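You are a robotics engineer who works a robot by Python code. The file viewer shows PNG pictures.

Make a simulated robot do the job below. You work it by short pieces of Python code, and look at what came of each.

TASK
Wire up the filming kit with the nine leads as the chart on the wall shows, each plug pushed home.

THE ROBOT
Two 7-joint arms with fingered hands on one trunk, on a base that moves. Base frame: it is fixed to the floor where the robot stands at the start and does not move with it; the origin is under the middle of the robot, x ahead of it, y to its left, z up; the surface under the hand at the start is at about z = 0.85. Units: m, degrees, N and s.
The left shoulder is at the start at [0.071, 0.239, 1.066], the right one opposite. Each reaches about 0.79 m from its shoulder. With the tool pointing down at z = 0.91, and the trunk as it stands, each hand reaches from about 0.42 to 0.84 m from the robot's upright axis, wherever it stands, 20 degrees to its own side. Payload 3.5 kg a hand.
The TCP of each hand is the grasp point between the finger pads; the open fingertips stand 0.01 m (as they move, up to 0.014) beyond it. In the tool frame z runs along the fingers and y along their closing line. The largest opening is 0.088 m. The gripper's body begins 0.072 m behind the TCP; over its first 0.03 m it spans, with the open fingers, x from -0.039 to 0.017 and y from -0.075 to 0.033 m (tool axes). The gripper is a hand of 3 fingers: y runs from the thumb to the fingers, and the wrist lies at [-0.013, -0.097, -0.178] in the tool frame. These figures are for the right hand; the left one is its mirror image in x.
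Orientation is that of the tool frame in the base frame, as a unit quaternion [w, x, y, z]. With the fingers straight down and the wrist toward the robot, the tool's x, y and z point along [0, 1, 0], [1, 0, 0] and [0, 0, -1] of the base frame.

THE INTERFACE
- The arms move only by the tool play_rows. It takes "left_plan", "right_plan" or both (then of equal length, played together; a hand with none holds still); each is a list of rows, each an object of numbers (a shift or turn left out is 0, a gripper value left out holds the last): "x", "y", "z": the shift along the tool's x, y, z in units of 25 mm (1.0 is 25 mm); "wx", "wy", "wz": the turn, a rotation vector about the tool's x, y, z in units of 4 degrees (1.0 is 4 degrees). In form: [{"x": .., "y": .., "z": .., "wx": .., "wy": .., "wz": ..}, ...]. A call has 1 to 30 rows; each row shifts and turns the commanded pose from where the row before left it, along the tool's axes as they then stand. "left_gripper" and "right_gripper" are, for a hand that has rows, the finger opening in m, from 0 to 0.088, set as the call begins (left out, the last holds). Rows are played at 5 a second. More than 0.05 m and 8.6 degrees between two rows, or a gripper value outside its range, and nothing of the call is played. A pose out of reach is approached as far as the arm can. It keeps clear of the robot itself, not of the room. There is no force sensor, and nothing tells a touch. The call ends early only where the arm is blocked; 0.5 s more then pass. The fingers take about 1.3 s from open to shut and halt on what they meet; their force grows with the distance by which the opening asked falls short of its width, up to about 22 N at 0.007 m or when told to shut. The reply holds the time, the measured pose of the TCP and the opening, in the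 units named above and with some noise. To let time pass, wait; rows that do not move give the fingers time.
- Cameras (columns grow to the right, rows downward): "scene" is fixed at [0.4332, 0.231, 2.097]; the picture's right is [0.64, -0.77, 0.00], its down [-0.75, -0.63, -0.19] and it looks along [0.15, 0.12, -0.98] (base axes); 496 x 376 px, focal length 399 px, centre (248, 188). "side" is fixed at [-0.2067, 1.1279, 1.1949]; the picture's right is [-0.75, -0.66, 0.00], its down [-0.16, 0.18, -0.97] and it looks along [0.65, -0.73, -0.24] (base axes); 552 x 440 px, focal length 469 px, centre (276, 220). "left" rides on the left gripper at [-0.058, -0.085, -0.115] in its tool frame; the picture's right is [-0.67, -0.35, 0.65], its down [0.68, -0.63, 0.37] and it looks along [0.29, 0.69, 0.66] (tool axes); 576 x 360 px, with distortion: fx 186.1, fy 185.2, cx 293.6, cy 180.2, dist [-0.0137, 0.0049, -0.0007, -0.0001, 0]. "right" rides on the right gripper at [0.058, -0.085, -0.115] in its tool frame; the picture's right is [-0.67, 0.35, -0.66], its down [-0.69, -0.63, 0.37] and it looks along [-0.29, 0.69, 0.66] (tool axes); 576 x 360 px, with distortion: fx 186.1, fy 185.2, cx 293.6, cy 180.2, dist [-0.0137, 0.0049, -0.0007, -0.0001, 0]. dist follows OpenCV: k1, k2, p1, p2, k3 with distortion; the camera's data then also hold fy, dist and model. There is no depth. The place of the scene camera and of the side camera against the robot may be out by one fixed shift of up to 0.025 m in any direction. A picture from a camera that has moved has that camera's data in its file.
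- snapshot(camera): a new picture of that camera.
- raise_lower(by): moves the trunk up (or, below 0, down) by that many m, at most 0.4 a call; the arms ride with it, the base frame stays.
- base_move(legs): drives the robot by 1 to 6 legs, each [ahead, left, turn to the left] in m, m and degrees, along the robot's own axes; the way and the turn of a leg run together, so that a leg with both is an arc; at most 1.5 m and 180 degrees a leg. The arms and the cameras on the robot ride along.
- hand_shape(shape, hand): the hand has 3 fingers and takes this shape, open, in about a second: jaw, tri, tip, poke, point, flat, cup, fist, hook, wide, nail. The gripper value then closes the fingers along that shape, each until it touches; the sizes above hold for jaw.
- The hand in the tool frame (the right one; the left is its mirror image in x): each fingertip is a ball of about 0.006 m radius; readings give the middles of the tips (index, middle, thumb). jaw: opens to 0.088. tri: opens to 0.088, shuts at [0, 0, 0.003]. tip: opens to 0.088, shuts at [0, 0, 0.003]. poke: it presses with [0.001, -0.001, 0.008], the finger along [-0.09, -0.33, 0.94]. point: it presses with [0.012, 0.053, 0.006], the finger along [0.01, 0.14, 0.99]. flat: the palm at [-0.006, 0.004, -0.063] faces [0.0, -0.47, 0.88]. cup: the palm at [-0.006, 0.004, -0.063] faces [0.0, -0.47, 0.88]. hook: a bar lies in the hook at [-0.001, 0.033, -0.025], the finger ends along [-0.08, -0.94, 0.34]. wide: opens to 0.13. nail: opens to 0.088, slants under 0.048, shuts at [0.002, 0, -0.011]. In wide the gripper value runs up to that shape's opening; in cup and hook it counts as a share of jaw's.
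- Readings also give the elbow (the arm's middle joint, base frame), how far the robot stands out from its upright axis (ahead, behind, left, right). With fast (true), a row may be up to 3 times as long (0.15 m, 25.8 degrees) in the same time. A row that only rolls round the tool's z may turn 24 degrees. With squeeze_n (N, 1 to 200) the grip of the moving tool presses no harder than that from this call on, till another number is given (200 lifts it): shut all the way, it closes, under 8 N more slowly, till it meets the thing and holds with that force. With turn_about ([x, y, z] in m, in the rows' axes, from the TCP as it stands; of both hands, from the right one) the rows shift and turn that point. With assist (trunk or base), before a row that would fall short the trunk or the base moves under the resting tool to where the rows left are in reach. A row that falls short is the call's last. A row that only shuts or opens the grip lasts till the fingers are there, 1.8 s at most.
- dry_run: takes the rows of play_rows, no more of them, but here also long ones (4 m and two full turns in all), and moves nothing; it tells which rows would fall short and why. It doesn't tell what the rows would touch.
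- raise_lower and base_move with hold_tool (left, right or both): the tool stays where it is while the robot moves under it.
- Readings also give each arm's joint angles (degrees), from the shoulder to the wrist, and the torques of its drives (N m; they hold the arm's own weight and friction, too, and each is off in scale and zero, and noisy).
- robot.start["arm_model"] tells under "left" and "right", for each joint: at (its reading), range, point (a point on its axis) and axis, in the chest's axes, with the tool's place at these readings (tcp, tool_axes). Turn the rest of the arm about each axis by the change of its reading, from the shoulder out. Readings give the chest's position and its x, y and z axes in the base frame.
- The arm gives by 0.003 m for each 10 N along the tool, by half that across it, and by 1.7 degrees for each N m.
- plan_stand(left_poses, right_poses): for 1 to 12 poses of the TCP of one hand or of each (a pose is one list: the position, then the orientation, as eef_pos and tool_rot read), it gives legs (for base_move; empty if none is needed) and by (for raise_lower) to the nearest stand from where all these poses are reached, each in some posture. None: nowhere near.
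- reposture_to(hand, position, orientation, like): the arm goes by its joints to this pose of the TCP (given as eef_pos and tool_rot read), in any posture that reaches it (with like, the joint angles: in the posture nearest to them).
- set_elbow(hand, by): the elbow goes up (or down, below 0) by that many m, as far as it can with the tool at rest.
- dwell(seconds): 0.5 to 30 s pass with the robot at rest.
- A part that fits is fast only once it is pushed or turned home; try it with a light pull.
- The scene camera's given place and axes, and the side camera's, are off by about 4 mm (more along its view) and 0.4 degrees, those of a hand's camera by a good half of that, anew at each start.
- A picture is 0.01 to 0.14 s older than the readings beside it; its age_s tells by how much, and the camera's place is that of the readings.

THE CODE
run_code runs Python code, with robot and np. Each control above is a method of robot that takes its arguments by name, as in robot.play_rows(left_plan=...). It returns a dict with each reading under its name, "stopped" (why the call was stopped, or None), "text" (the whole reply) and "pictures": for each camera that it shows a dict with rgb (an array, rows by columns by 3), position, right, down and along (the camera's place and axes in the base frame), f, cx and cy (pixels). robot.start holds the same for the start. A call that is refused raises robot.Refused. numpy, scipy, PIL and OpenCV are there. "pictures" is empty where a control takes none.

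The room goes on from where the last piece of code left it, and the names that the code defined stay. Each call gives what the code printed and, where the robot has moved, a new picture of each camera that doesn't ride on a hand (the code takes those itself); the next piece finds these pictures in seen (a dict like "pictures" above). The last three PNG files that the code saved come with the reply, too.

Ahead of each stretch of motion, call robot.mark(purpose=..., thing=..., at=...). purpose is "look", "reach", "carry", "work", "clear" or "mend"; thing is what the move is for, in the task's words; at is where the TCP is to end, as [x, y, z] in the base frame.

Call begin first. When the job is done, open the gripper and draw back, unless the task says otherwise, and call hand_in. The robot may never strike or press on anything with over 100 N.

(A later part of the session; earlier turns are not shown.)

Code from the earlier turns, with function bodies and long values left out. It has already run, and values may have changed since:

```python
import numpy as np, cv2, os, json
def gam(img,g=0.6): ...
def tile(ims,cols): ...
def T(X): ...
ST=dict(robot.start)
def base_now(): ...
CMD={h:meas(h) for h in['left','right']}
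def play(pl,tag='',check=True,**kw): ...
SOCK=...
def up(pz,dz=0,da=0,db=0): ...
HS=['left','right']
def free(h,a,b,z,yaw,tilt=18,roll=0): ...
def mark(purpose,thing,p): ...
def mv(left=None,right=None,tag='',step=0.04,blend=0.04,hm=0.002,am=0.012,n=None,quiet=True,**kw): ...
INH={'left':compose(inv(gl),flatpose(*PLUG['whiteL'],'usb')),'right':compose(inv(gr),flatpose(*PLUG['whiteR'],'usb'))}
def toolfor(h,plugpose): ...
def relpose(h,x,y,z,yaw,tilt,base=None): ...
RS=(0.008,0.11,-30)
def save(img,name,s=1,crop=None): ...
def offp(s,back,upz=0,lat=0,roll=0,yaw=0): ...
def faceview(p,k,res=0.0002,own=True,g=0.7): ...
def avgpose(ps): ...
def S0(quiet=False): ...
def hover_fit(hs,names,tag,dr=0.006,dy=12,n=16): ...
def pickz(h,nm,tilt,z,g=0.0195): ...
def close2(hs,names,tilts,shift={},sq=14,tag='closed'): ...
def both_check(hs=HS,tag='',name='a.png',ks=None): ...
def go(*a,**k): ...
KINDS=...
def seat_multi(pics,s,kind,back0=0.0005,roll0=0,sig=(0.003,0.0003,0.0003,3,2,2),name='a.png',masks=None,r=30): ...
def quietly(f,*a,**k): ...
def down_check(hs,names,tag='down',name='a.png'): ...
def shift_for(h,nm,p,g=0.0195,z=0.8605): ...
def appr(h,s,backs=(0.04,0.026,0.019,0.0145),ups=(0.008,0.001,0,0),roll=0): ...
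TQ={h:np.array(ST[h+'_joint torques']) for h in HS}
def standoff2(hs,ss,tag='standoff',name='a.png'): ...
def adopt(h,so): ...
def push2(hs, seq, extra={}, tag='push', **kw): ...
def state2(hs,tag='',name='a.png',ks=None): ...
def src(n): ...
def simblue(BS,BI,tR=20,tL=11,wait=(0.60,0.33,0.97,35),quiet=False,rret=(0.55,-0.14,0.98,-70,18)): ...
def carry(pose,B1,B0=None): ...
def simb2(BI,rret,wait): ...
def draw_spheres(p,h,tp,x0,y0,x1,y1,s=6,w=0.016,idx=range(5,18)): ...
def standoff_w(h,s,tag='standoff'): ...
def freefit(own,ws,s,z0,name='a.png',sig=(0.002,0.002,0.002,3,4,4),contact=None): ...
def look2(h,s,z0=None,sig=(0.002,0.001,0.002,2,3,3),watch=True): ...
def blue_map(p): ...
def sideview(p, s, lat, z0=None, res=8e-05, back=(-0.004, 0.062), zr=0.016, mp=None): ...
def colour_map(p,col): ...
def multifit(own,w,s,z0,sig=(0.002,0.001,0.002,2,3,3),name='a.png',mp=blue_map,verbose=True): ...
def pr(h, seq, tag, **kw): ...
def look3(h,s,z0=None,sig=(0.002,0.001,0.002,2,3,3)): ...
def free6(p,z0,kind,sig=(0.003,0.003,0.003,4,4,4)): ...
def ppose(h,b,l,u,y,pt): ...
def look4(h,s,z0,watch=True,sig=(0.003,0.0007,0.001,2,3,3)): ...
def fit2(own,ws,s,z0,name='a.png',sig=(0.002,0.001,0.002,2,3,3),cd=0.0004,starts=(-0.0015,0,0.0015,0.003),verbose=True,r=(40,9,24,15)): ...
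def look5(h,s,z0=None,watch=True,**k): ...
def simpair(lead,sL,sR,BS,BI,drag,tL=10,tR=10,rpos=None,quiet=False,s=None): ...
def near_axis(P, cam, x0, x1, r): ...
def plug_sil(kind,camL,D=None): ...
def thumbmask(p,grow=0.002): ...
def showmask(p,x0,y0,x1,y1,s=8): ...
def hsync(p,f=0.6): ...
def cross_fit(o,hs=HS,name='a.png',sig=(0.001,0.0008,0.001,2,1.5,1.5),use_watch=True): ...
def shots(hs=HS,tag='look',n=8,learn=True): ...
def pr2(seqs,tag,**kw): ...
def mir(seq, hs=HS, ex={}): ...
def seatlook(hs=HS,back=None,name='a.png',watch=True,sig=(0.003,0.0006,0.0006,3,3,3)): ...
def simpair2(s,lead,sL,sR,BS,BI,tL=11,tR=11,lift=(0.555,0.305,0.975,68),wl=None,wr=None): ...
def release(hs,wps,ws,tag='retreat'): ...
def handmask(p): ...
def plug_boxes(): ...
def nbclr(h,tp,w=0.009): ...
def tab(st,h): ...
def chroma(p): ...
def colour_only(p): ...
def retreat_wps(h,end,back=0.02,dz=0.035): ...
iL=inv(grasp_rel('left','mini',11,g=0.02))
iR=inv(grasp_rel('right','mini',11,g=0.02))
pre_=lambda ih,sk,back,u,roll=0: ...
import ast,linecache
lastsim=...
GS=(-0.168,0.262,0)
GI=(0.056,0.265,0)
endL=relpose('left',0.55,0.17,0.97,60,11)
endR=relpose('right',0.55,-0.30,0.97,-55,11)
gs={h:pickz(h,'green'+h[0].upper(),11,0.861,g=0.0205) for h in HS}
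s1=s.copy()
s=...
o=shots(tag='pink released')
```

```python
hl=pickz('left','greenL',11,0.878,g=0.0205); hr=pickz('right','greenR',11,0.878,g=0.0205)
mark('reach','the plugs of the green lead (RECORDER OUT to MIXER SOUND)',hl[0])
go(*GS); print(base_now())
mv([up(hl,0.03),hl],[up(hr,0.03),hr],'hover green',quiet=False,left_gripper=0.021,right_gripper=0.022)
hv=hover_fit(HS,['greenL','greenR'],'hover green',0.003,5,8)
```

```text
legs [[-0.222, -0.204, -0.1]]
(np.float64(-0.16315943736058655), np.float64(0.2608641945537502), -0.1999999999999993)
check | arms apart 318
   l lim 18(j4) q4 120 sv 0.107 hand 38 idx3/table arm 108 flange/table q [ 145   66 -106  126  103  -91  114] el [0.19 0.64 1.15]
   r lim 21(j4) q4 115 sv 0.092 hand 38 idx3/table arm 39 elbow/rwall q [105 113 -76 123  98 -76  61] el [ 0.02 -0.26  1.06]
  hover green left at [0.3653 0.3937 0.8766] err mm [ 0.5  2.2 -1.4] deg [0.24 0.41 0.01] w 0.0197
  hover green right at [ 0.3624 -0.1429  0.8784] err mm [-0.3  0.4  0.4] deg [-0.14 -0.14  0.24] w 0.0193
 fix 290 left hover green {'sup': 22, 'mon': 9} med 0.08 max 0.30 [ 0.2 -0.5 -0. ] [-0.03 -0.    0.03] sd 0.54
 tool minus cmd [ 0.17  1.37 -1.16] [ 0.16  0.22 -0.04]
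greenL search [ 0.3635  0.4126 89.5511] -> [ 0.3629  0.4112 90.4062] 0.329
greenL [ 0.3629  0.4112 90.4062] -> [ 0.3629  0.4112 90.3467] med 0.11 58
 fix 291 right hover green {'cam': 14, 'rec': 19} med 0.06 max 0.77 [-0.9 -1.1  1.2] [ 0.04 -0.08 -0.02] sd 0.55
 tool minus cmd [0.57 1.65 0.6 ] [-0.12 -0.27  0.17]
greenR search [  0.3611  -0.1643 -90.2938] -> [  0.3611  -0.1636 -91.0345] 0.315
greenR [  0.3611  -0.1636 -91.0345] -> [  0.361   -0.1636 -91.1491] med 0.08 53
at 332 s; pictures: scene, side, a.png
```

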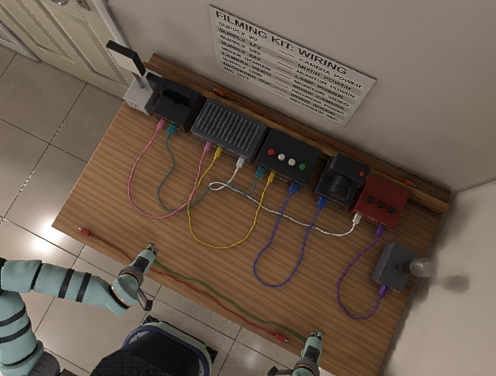

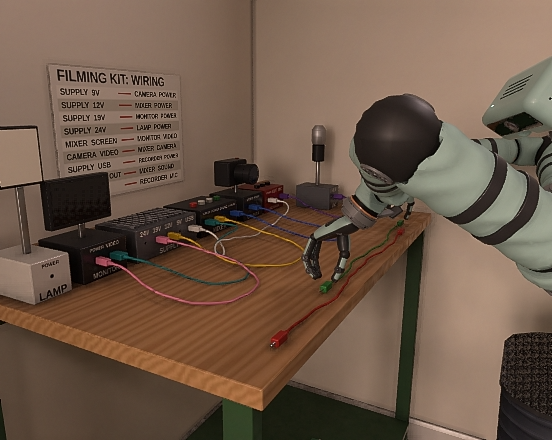

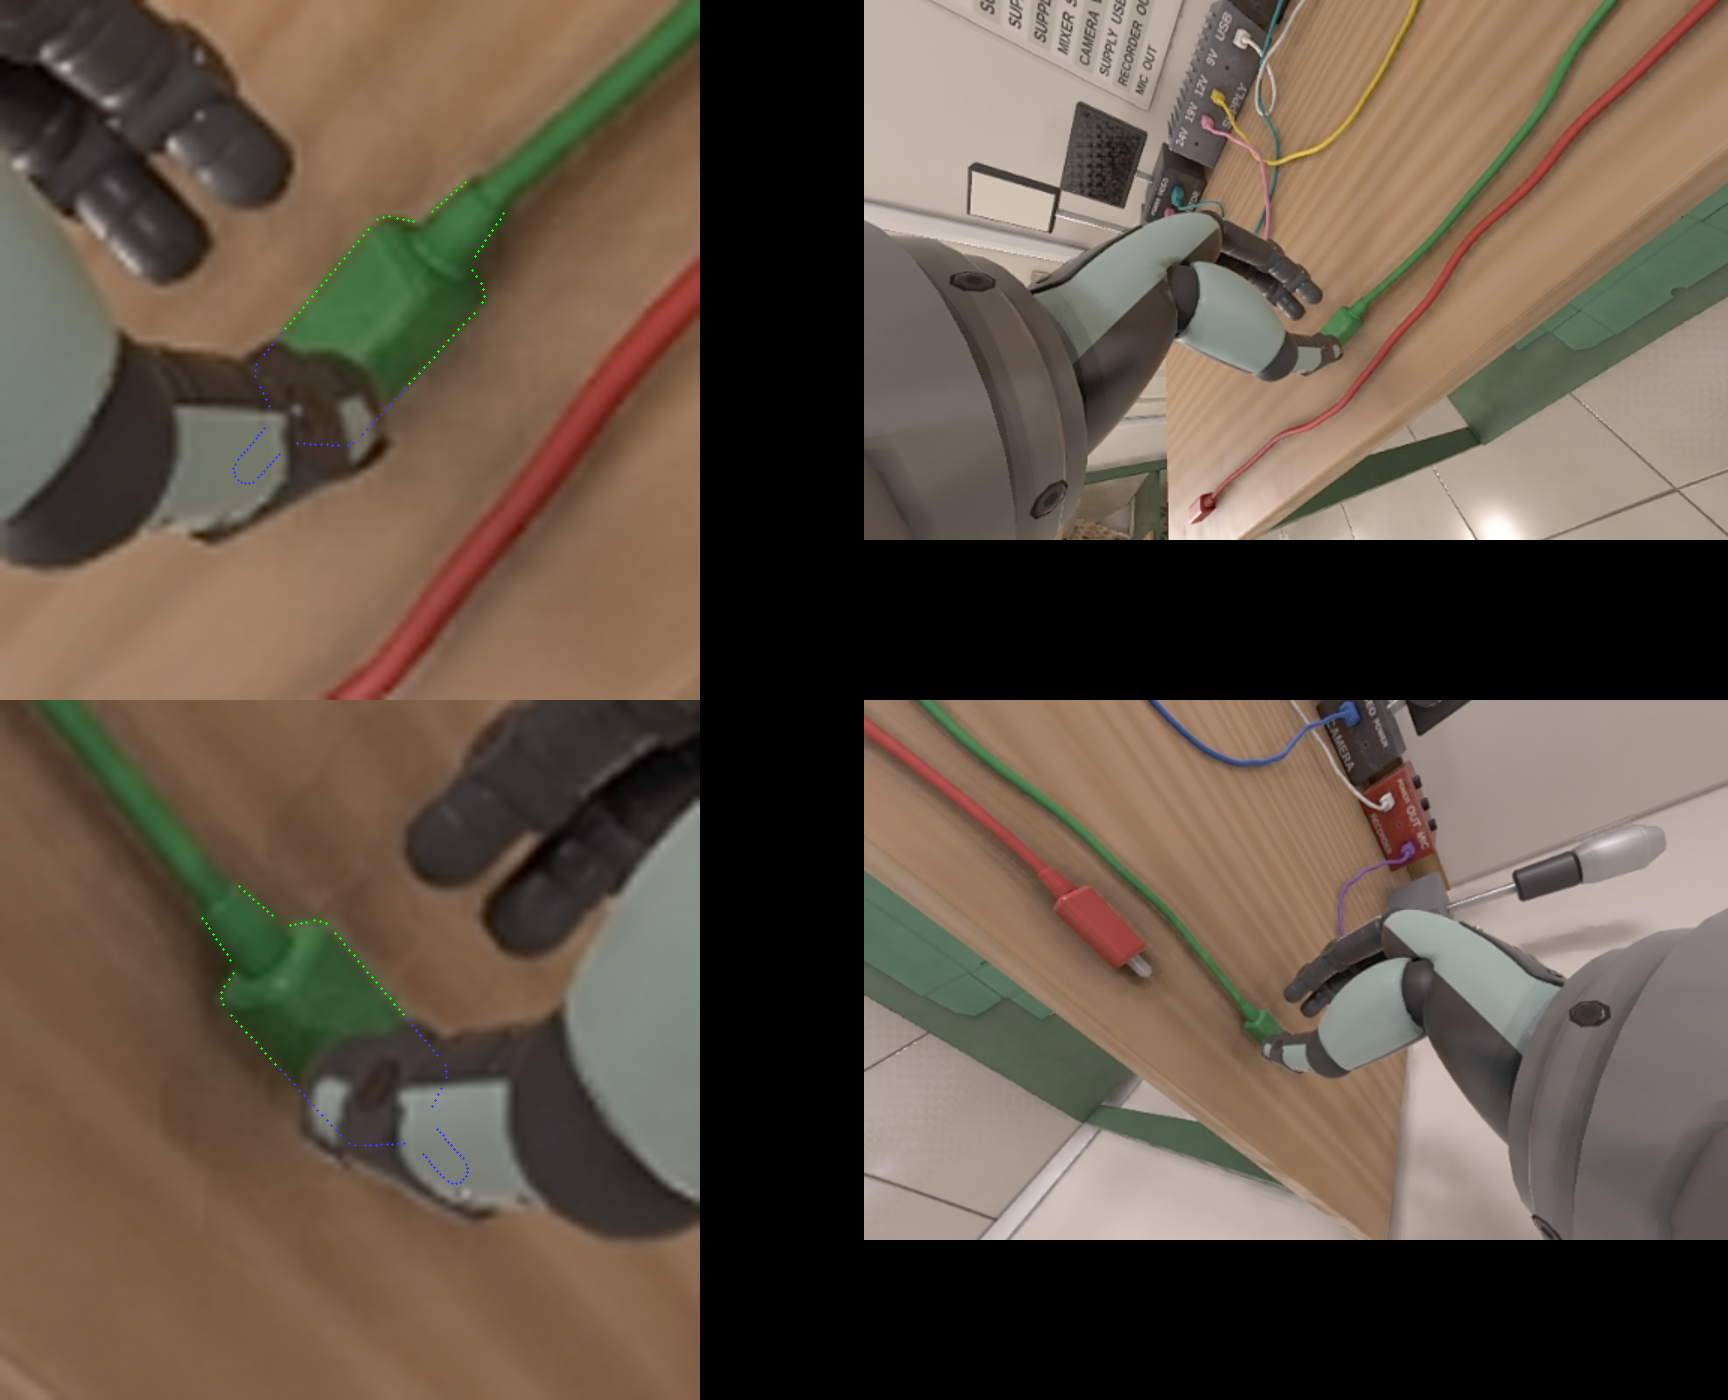

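```python
for h in HS: hsync(hv[h],0.7)
gl=pickz('left','greenL',11,0.8628,g=0.021); gr=pickz('right','greenR',11,0.8628,g=0.021)
gl=up(gl,0,0.001)
mark('reach','the plugs of the green lead',gl[0])
mv([gl],[gr],'down green',step=0.012)
dn=down_check(HS,['greenL','greenR'])
```

```text
down green left at [0.3655 0.3916 0.8628] err mm [0. 2. 0.] deg [-0.37  0.03 -0.34] w 0.0197
  down green right at [ 0.3615 -0.1437  0.8622] err mm [-1.5 -1.6 -0.6] deg [ 0.13  0.52 -0.21] w 0.0193
 fix 292 left down {'sup': 21, 'mon': 12} med 0.08 max 0.28 [-1.3 -1.7  0.5] [ 0.02 -0.03  0.03] sd 0.51
 tool minus cmd [-0.67  0.6  -0.59] [-0.25  0.01 -0.35]
greenL [ 0.3629  0.4112 90.3467] -> [ 0.3623  0.4111 90.3278] med 0.07 48
   left tips [[-26.4, -18.4, -0.8], [-10.9, -19.0, 1.7], [-20.1, 13.9, -0.4]] tcp z 0.8622
 fix 293 right down {'cam': 10, 'rec': 19} med 0.07 max 0.99 [-1.7 -0.5  0.4] [-0.01  0.01  0.03] sd 0.50
 tool minus cmd [-0.55 -0.44  0.3 ] [ 0.26  0.48 -0.24]
greenR [  0.361   -0.1636 -91.1491] -> [  0.3624  -0.1644 -89.5443] med 0.12 49
   right tips [[-25.0, 17.3, -0.7], [-10.5, 17.4, 2.0], [-21.4, -17.3, 0.6]] tcp z 0.8631
at 333 s; pictures: scene, side, a.png
```

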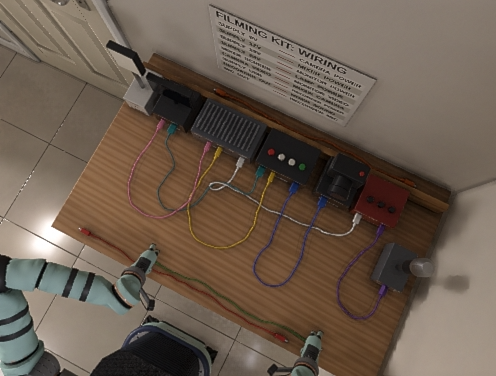

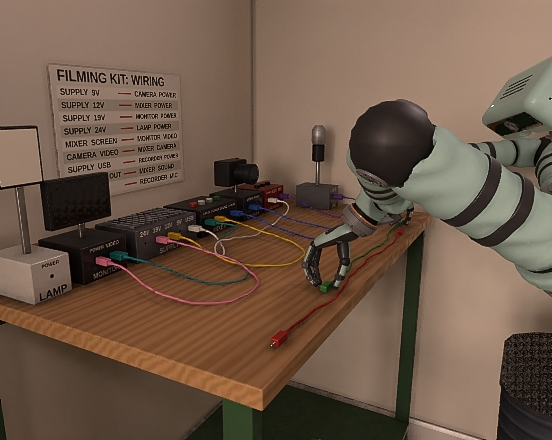

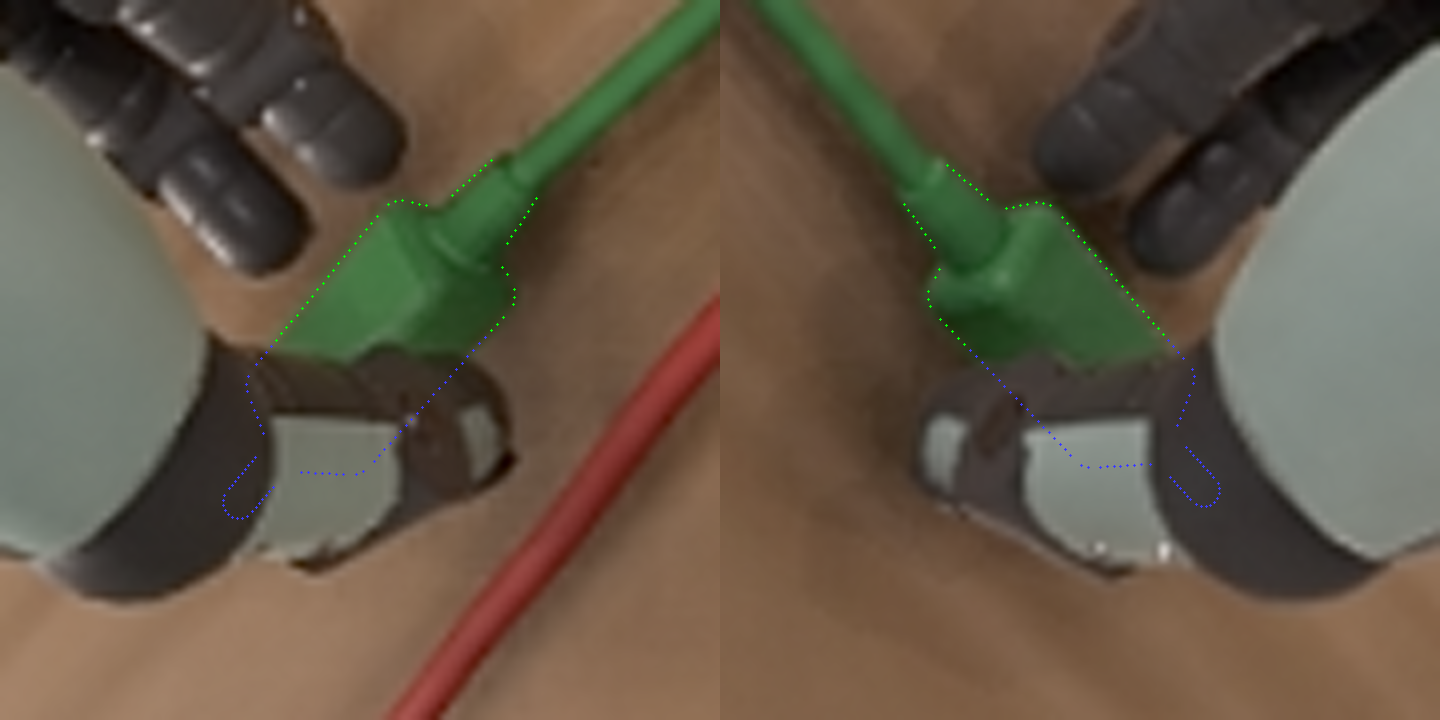

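```python
sh={h:shift_for(h,'green'+h[0].upper(),dn[h],g=0.021,z=0.8616) for h in HS}
print({h:np.round(T(v)*1000,1) for h,v in sh.items()})
cl=close2(HS,['greenL','greenR'],[11,11],sh,sq=12)
```

```text
{'left': array([-1.5, -0.6, -0.6]), 'right': array([ 0.1, -0.3, -1.5])}
  close left at [0.3647 0.3907 0.8631] err mm [0.7 1.8 0.9] deg [-0.37  0.03 -0.34] w 0.0089
  close right at [ 0.3617 -0.1429  0.8609] err mm [-1.3 -0.5 -0.4] deg [ 0.04  0.45 -0.2 ] w 0.0075
 joint left in hand [0.0208 0.0008 0.0064] rot [ 0.  -0.7  0.3] cams differ [0. 0. 0.] med 0.15 43 sd [0.5  0.57 0.68] [1.9 1.5 1.2] tips [[-25.9, -8.9, -1.3], [-12.5, -10.2, 0.7], [-21.2, 10.6, 0.1]]
  plug z over table 7.0, tool-cmd [-0.8  0.5 -0.1]
 joint right in hand [-0.0198 -0.0001  0.0055] rot [ 0.4 -0.6  0.5] cams differ [0. 0. 0.] med 0.11 48 sd [0.45 0.56 0.67] [1.9 1.5 1.2] tips [[-24.8, 10.1, -2.7], [-10.3, 11.5, 0.5], [-20.2, -11.9, 0.4]]
  plug z over table 8.0, tool-cmd [-0.6 -0.5  1. ]
at 334 s; pictures: scene, side, b.png
```

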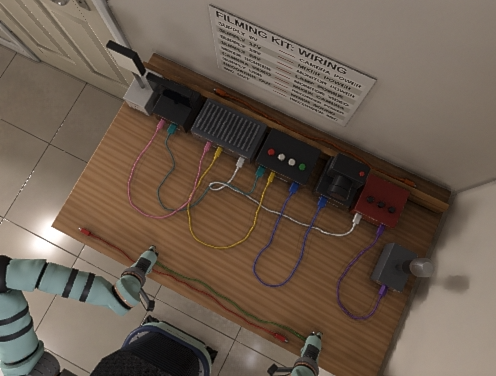

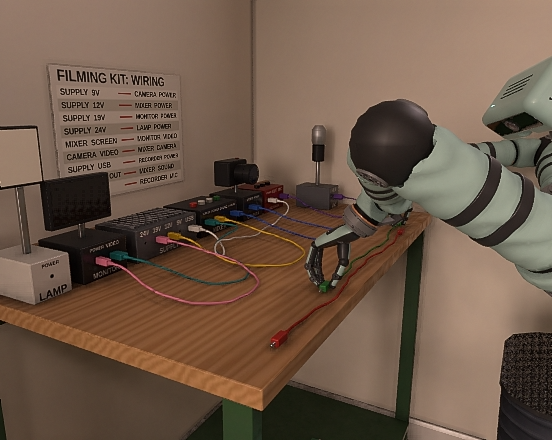

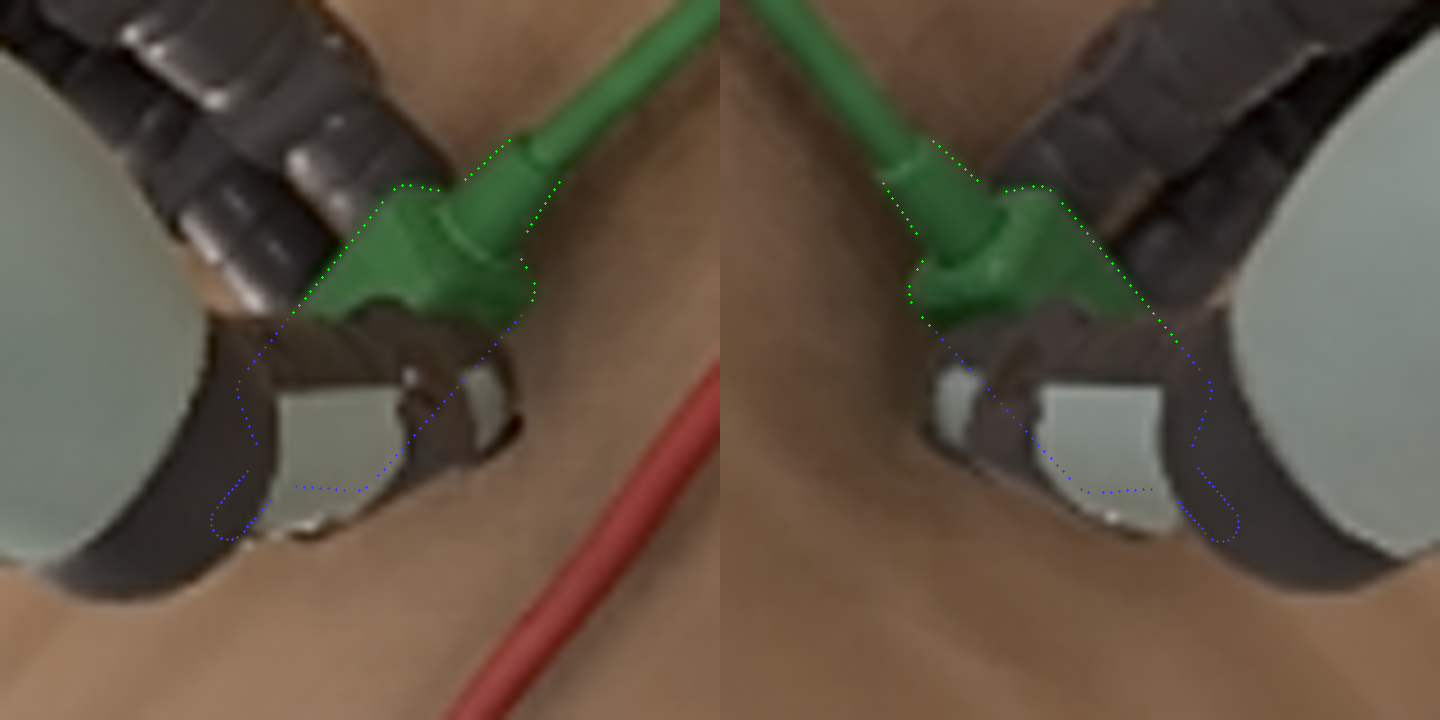

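```python
SOCK['air']=('sup',SOCK['sup 9V'][1]-0.018); KINDS['air']='mini'
SS={'left':'air','right':'mix SOUND'}
mark('carry','the green lead to MIXER SOUND',toolfor('right',offp(SS['right'],0.055,0.025))[0])
mv([up(CMD['left'],0.04,0,-0.003),relpose('left',0.555,0.22,0.975,65,11)],[up(CMD['right'],0.04,0,0.003),relpose('right',0.555,-0.27,0.975,-65,11)],'lift green',quiet=False)
go(*GI); print(base_now())
bc=both_check(tag='green carried')
```

```text
check | arms apart 312
   l lim 18(j4) q4 117 sv 0.109 hand 41 idx3/table arm 111 flange/table q [142  89 -93 117 115 -81  55] el [0.12 0.73 1.12]
   r lim 21(j4) q4 115 sv 0.090 hand 41 idx3/table arm 39 elbow/rwall q [115  94 -63 115 117 -90  50] el [ 0.11 -0.23  1.07]
  lift green left at [0.3907 0.4792 0.9729] err mm [-2.   0.2 -2.1] deg [-0.17 -0.29 -0.28] w 0.0062
  lift green right at [ 0.3899 -0.0113  0.9745] err mm [-1.1 -0.3 -0.5] deg [ 0.27  0.57 -0.07] w 0.0068
legs [[0.219, 0.004, 0.2]]
(np.float64(0.05266907068502379), np.float64(0.2663024952815425), 0.20000000000000107)
 fix 296 left green carried {'mix': 3, 'sup': 20, 'lamp': 11} med 0.08 max 1.08 [ 0.4  0.1 -0.3] [ 0.    0.03 -0.19] sd 0.34
 tool minus cmd [-1.5   0.44  0.18] [-0.18 -0.04 -0.04]
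 joint left in hand [0.0203 0.0004 0.0073] rot [-0.   0.1  0. ] cams differ [0. 0. 0.] med 0.13 42 sd [0.45 0.55 0.68] [1.9 1.5 1.2] tips [[-25.1, -9.2, -1.3], [-11.8, -9.9, 2.0], [-21.4, 10.0, 0.1]]
 fix 297 right green carried {'mix': 20, 'sup': 3, 'rec': 12} med 0.11 max 0.31 [-0.9 -1.2  0.2] [ 0.16 -0.03  0.05] sd 0.32
 tool minus cmd [-1.05 -0.21 -1.25] [0.01 0.01 0.05]
 joint right in hand [-0.02   -0.0001  0.0055] rot [ 0.1  0.2 -0. ] cams differ [0. 0. 0.] med 0.1 44 sd [0.44 0.56 0.67] [1.9 1.5 1.1] tips [[-24.9, 10.1, -2.9], [-10.0, 10.0, 1.3], [-20.1, -10.4, -0.5]]
at 339 s; pictures: scene, side, a.png
```

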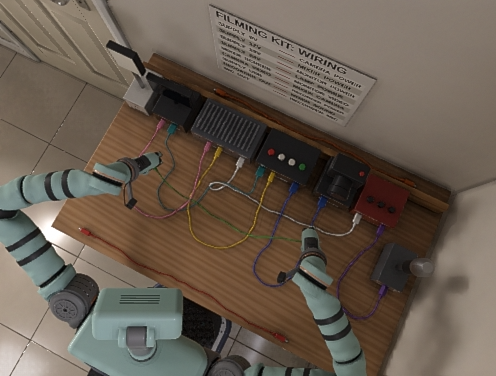

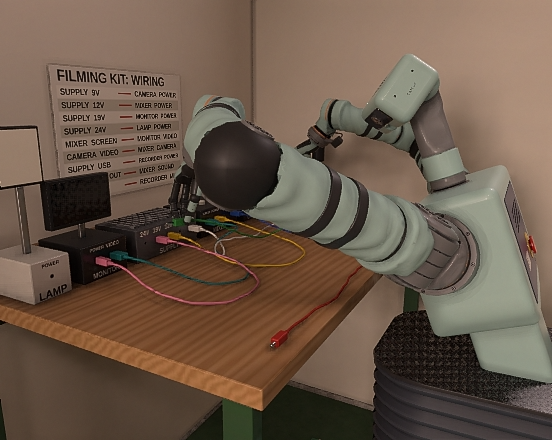

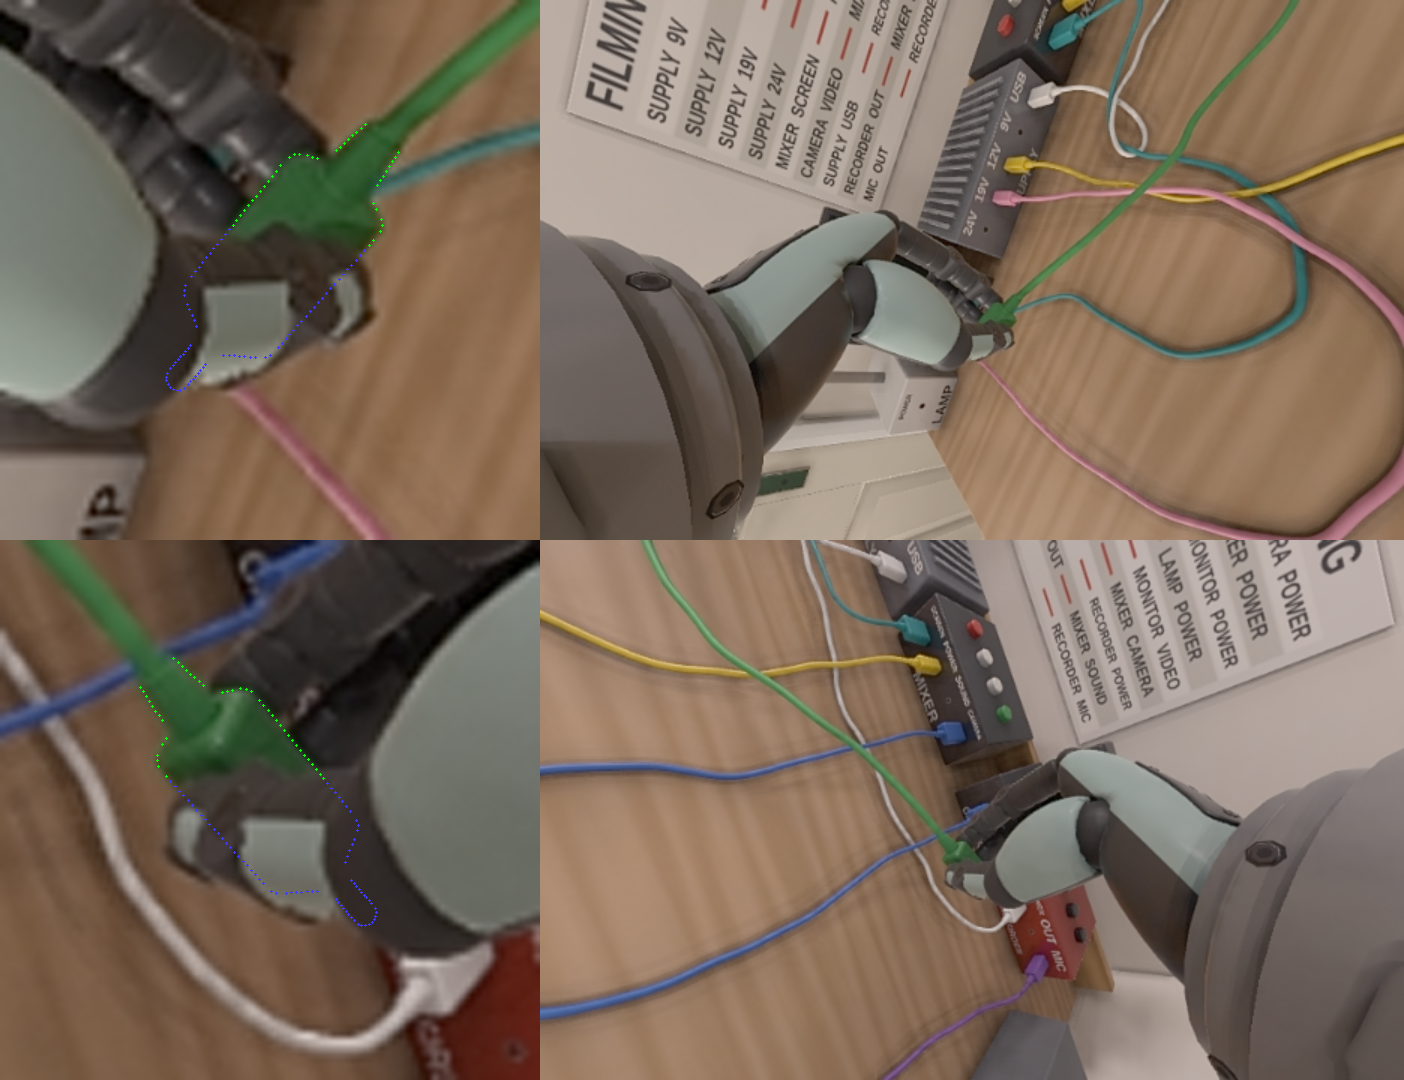

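```python
for roll in(-6,-3,0,3,6): print(roll,nbclr('right',toolfor('right',offp('mix SOUND',0,0,0,roll))),nbclr('right',toolfor('right',offp('mix SOUND',0,0,0,roll)),0.017))
for h in HS: hsync(bc[h],1.0)
pre={'left':toolfor('left',offp('air',0.045,0.03)),'right':toolfor('right',offp('mix SOUND',0.055,0.025))}
mv([pre['left']],[pre['right']],'pre green',quiet=False)
o=both_check(tag='green pre',name='b.png')
cf=cross_fit(o)
```

```text
-6 (np.float64(2.5), 'idx2', 'mix POWER') (np.float64(-0.6), 'idx2', 'mix POWER')
-3 (np.float64(3.1), 'idx2', 'mix POWER') (np.float64(-0.1), 'idx2', 'mix POWER')
0 (np.float64(3.8), 'idx2', 'mix POWER') (np.float64(0.7), 'idx2', 'mix POWER')
3 (np.float64(3.5), 'thb2', 'mix CAMERA') (np.float64(0.5), 'thb2', 'mix CAMERA')
6 (np.float64(2.3), 'thb2', 'mix CAMERA') (np.float64(-0.8), 'thb2', 'mix CAMERA')
check | arms apart 83
   l lim 22(j5) q4 75 sv 0.081 hand 50 mid2/sup arm 95 ua3/table q [120  52 -76  75 142 -76 -25] el [0.47 0.6  1.06]
   r lim 26(j5) q4 83 sv 0.091 hand 59 mid2/mix arm 75 elbow/rwall q [104  62 -56  83 138 -88 -22] el [ 0.45 -0.13  1.01]
  pre green left at [0.6988 0.3003 0.9253] err mm [1.5 0.6 0. ] deg [-0.07  0.35 -0.04] w 0.0065
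  pre green right at [0.6884 0.1345 0.9166] err mm [ 0.9 -0.5 -1.8] deg [-0.01 -0.13 -0.16] w 0.0068
 fix 298 left green pre {'sup': 10} med 0.07 max 0.18 [-0.4  1.8 -1.3] [ 0.05  0.03 -0.  ] sd 0.25
 tool minus cmd [1.48 1.68 0.32] [ 0.    0.33 -0.12]
 joint left in hand [0.0205 0.0004 0.0069] rot [ 0.  -0.1 -1.2] cams differ [0. 0. 0.] med 0.13 46 sd [0.47 0.56 0.68] [1.9 1.5 1.2] tips [[-25.1, -9.0, -2.0], [-11.7, -10.1, 1.6], [-21.1, 11.3, 0.1]]
 fix 299 right green pre {'mix': 8} med 0.06 max 0.18 [-0.6 -0.6  0.8] [-0.03 -0.04  0.01] sd 0.45
 tool minus cmd [ 1.64 -1.13 -1.62] [ 0.04 -0.16 -0.25]
 joint right in hand [-0.0198 -0.0001  0.0053] rot [0.1 0.1 0.3] cams differ [0. 0. 0.] med 0.11 45 sd [0.44 0.56 0.66] [1.9 1.5 1.1] tips [[-24.6, 10.2, -3.0], [-9.8, 10.1, 1.1], [-19.9, -10.3, -0.7]]
left air
 in socket frame: face [-43.4   1.6  30.7] tip [-29.5   1.3  30.6] mm, turn(roll,pitch,yaw) [ 0.   0.3 -1.5]
  med 0.14 n 46 sd [0.47 0.56 0.61] [1.9 1.2 0.9] cams differ [0. 0. 0.] tips [[-25.0, -9.2, -2.1], [-11.6, -10.2, 1.4], [-21.0, 11.2, 0.0]]
 in socket frame: face [-42.8   1.1  30.2] tip [-28.9   1.   30.6] mm, turn(roll,pitch,yaw) [-0.  -1.5 -0.4]
  med 0.14 n 87 sd [0.24 0.34 0.33] [1.9 0.5 0.6] cams differ [-0.1 -0.1 -0.3] tips [[-25.9, -8.1, -0.8], [-12.4, -9.4, 2.3], [-21.4, 12.2, 1.2]]
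right mix SOUND
 in socket frame: face [-53.6  -1.3  23.6] tip [-39.7  -1.3  23.6] mm, turn(roll,pitch,yaw) [0.1 0.  0.1]
  med 0.10 n 45 sd [0.45 0.55 0.61] [1.9 1.1 0.9] cams differ [0. 0. 0.] tips [[-24.6, 10.3, -3.1], [-9.7, 10.1, 1.0], [-19.9, -10.3, -0.8]]
 in socket frame: face [-52.5  -0.1  22.4] tip [-38.7  -0.3  22.6] mm, turn(roll,pitch,yaw) [-0.3 -1.2 -0.6]
  med 0.16 n 122 sd [0.23 0.3  0.29] [1.9 0.3 0.4] cams differ [ 0.1  0.2 -0.4] tips [[-25.8, 8.8, -1.3], [-10.8, 8.8, 2.6], [-20.8, -11.7, 0.8]]
at 342 s; pictures: scene, side, b.png, a.png
```

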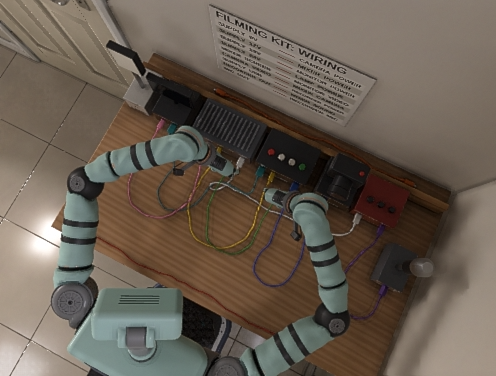

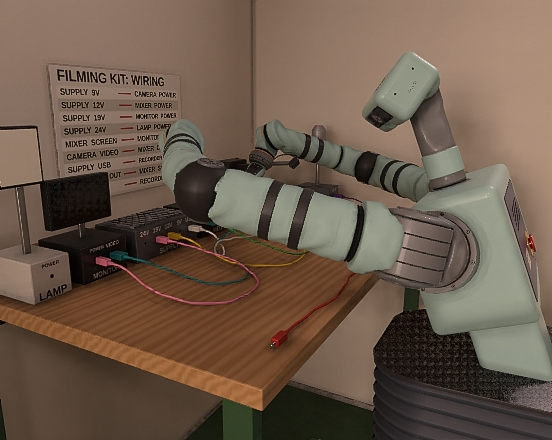

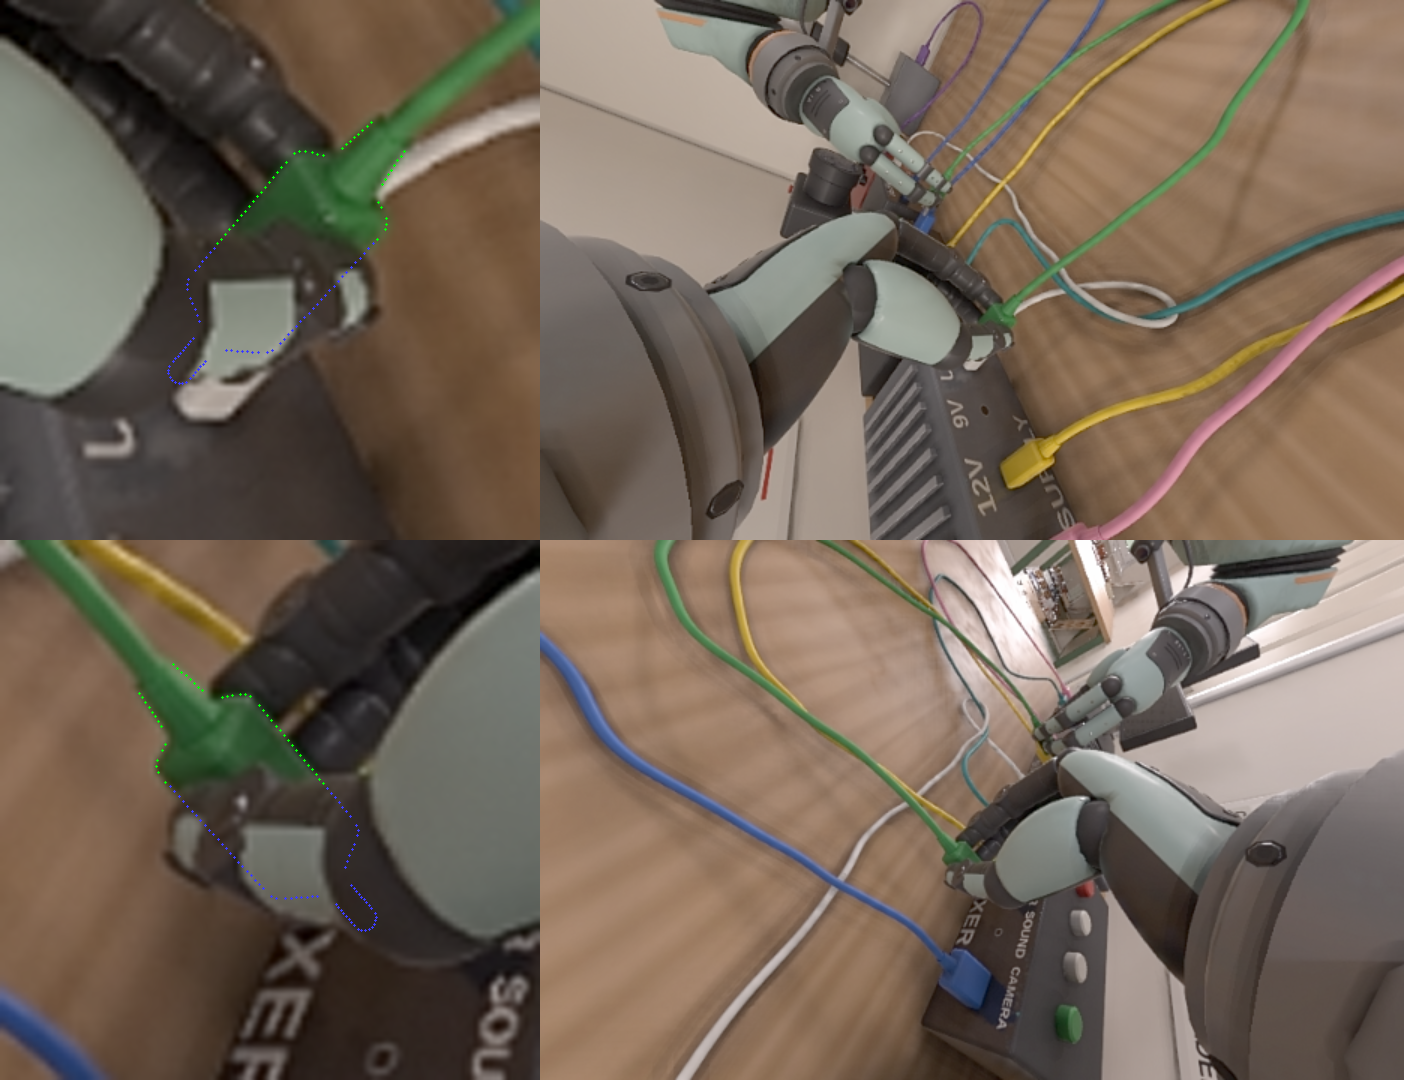

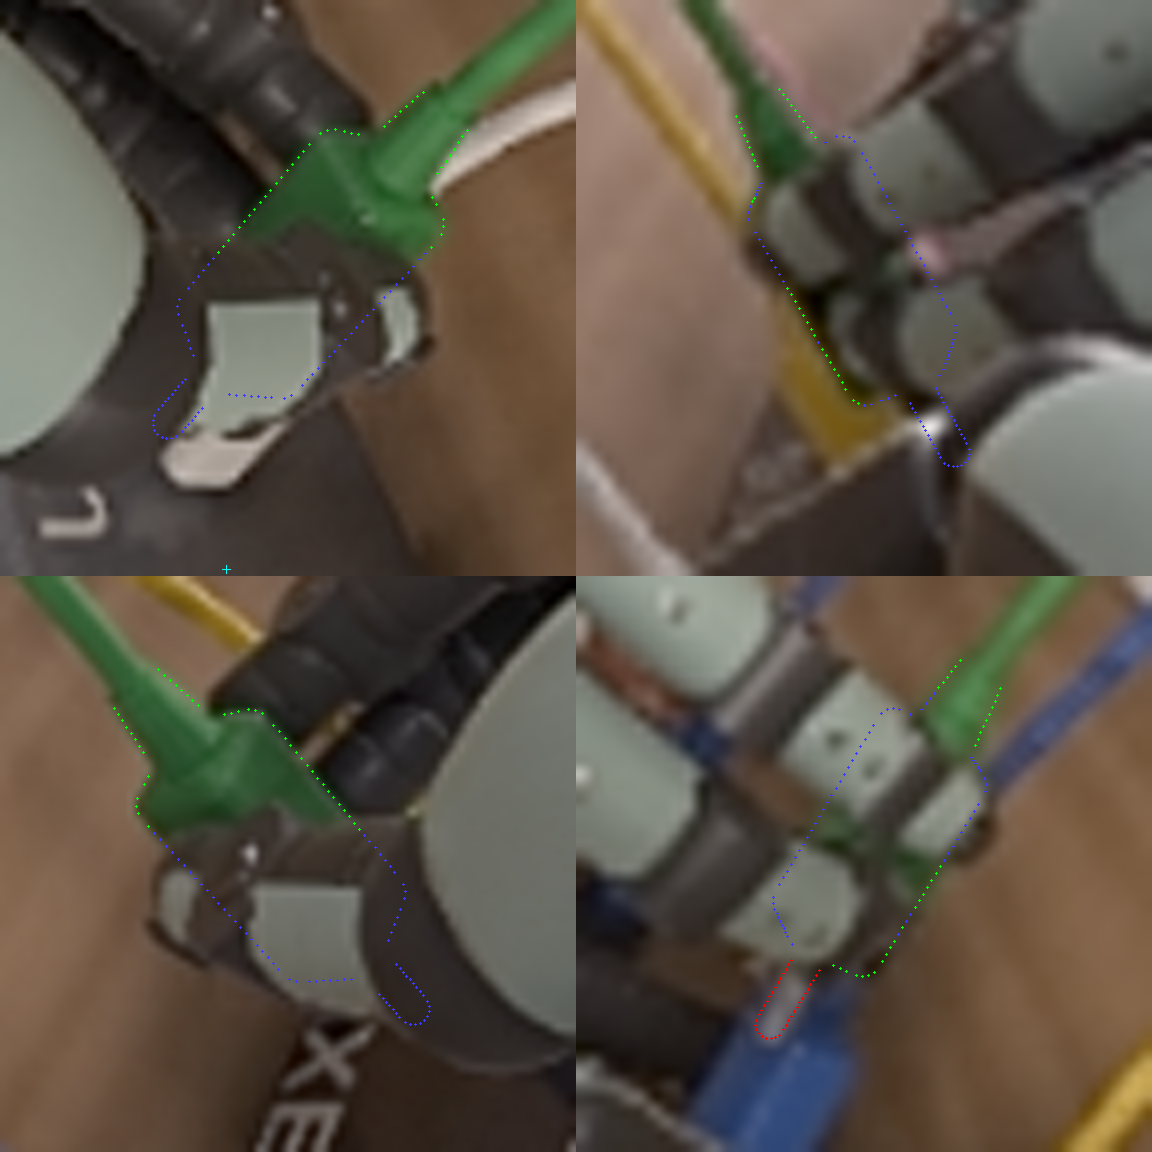

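```python
fv=faceview(o['right'],'mix',0.00012)
CFL=[cf['left']]
INH['left']=avgpose([cf['left'][0]]+[cf['left'][1]]*2)
INH['right']=avgpose([cf['right'][0]]+[cf['right'][1]]*2)
hsync(o['right'],0.7)
ap={'right':appr('right',SS['right'],(0.039,0.029,0.023,0.0183),(0.007,0.001,0,0))}
mark('carry','the green plug to MIXER SOUND',ap['right'][-1][0])
play(ap,'mouth')
for h in HS: TQ[h]=np.array(ST[h+'_joint torques'])
o=shots(); cf=cross_fit(o); CFL.append(cf['left'])
save(fv,'b.png')
```

```text
mouth right at [0.7242 0.1356 0.894 ] err mm [ 0.5  1.4 -0.3] deg [-0.28  0.08  0.28] w 0.0073
 fix 300 left look {'sup': 9} med 0.04 max 0.08 [-0.6  1.7 -1.2] [ 0.06  0.01 -0.  ] sd 0.25
 fix 301 right look {'mix': 2} med 0.01 max 0.01 [-0.7 -1.2  0. ] [-0.01  0.01 -0.01] sd 0.52
 tool minus cmd [1.14 1.44 0.35] [ 0.02  0.28 -0.04]
 tool minus cmd [ 0.72  0.47 -0.37] [-0.29  0.12  0.28]
left air
 in socket frame: face [-43.4   1.1  30.6] tip [-29.5   0.8  30.8] mm, turn(roll,pitch,yaw) [-0.1 -0.8 -1. ]
  med 0.14 n 46 sd [0.45 0.56 0.62] [1.9 1.2 0.9] cams differ [0. 0. 0.] tips [[-25.4, -8.6, -1.5], [-12.0, -9.8, 1.8], [-21.3, 11.7, 0.6]]
 in socket frame: face [-43.1   0.7  30.1] tip [-29.2   0.7  30.5] mm, turn(roll,pitch,yaw) [-0.6 -1.5 -0.3]
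  med 0.16 n 132 sd [0.23 0.32 0.29] [1.7 0.3 0.5] cams differ [-0.3 -0.  -0.4] tips [[-25.9, -8.0, -0.8], [-12.4, -9.3, 2.3], [-21.4, 12.3, 1.4]]
right mix SOUND
 in socket frame: face [-17.5   0.5  -0.1] tip [-3.6  0.7 -0.2] mm, turn(roll,pitch,yaw) [-0.4  0.3  0.6]
  med 0.11 n 45 sd [0.46 0.56 0.61] [1.9 1.2 0.9] cams differ [0. 0. 0.] tips [[-25.4, 9.6, -2.3], [-10.5, 9.4, 1.7], [-20.7, -11.0, -0.1]]
 in socket frame: face [-17.    0.8  -0.3] tip [-3.1  0.7 -0. ] mm, turn(roll,pitch,yaw) [-0.2 -1.2 -0.4]
  med 0.12 n 68 sd [0.27 0.42 0.46] [1.9 0.8 0.7] cams differ [ 0.   0.1 -0.1] tips [[-26.1, 8.8, -1.4], [-11.1, 8.9, 2.2], [-21.0, -11.6, 0.7]]
at 343 s; pictures: scene, side, a.png, b.png
```

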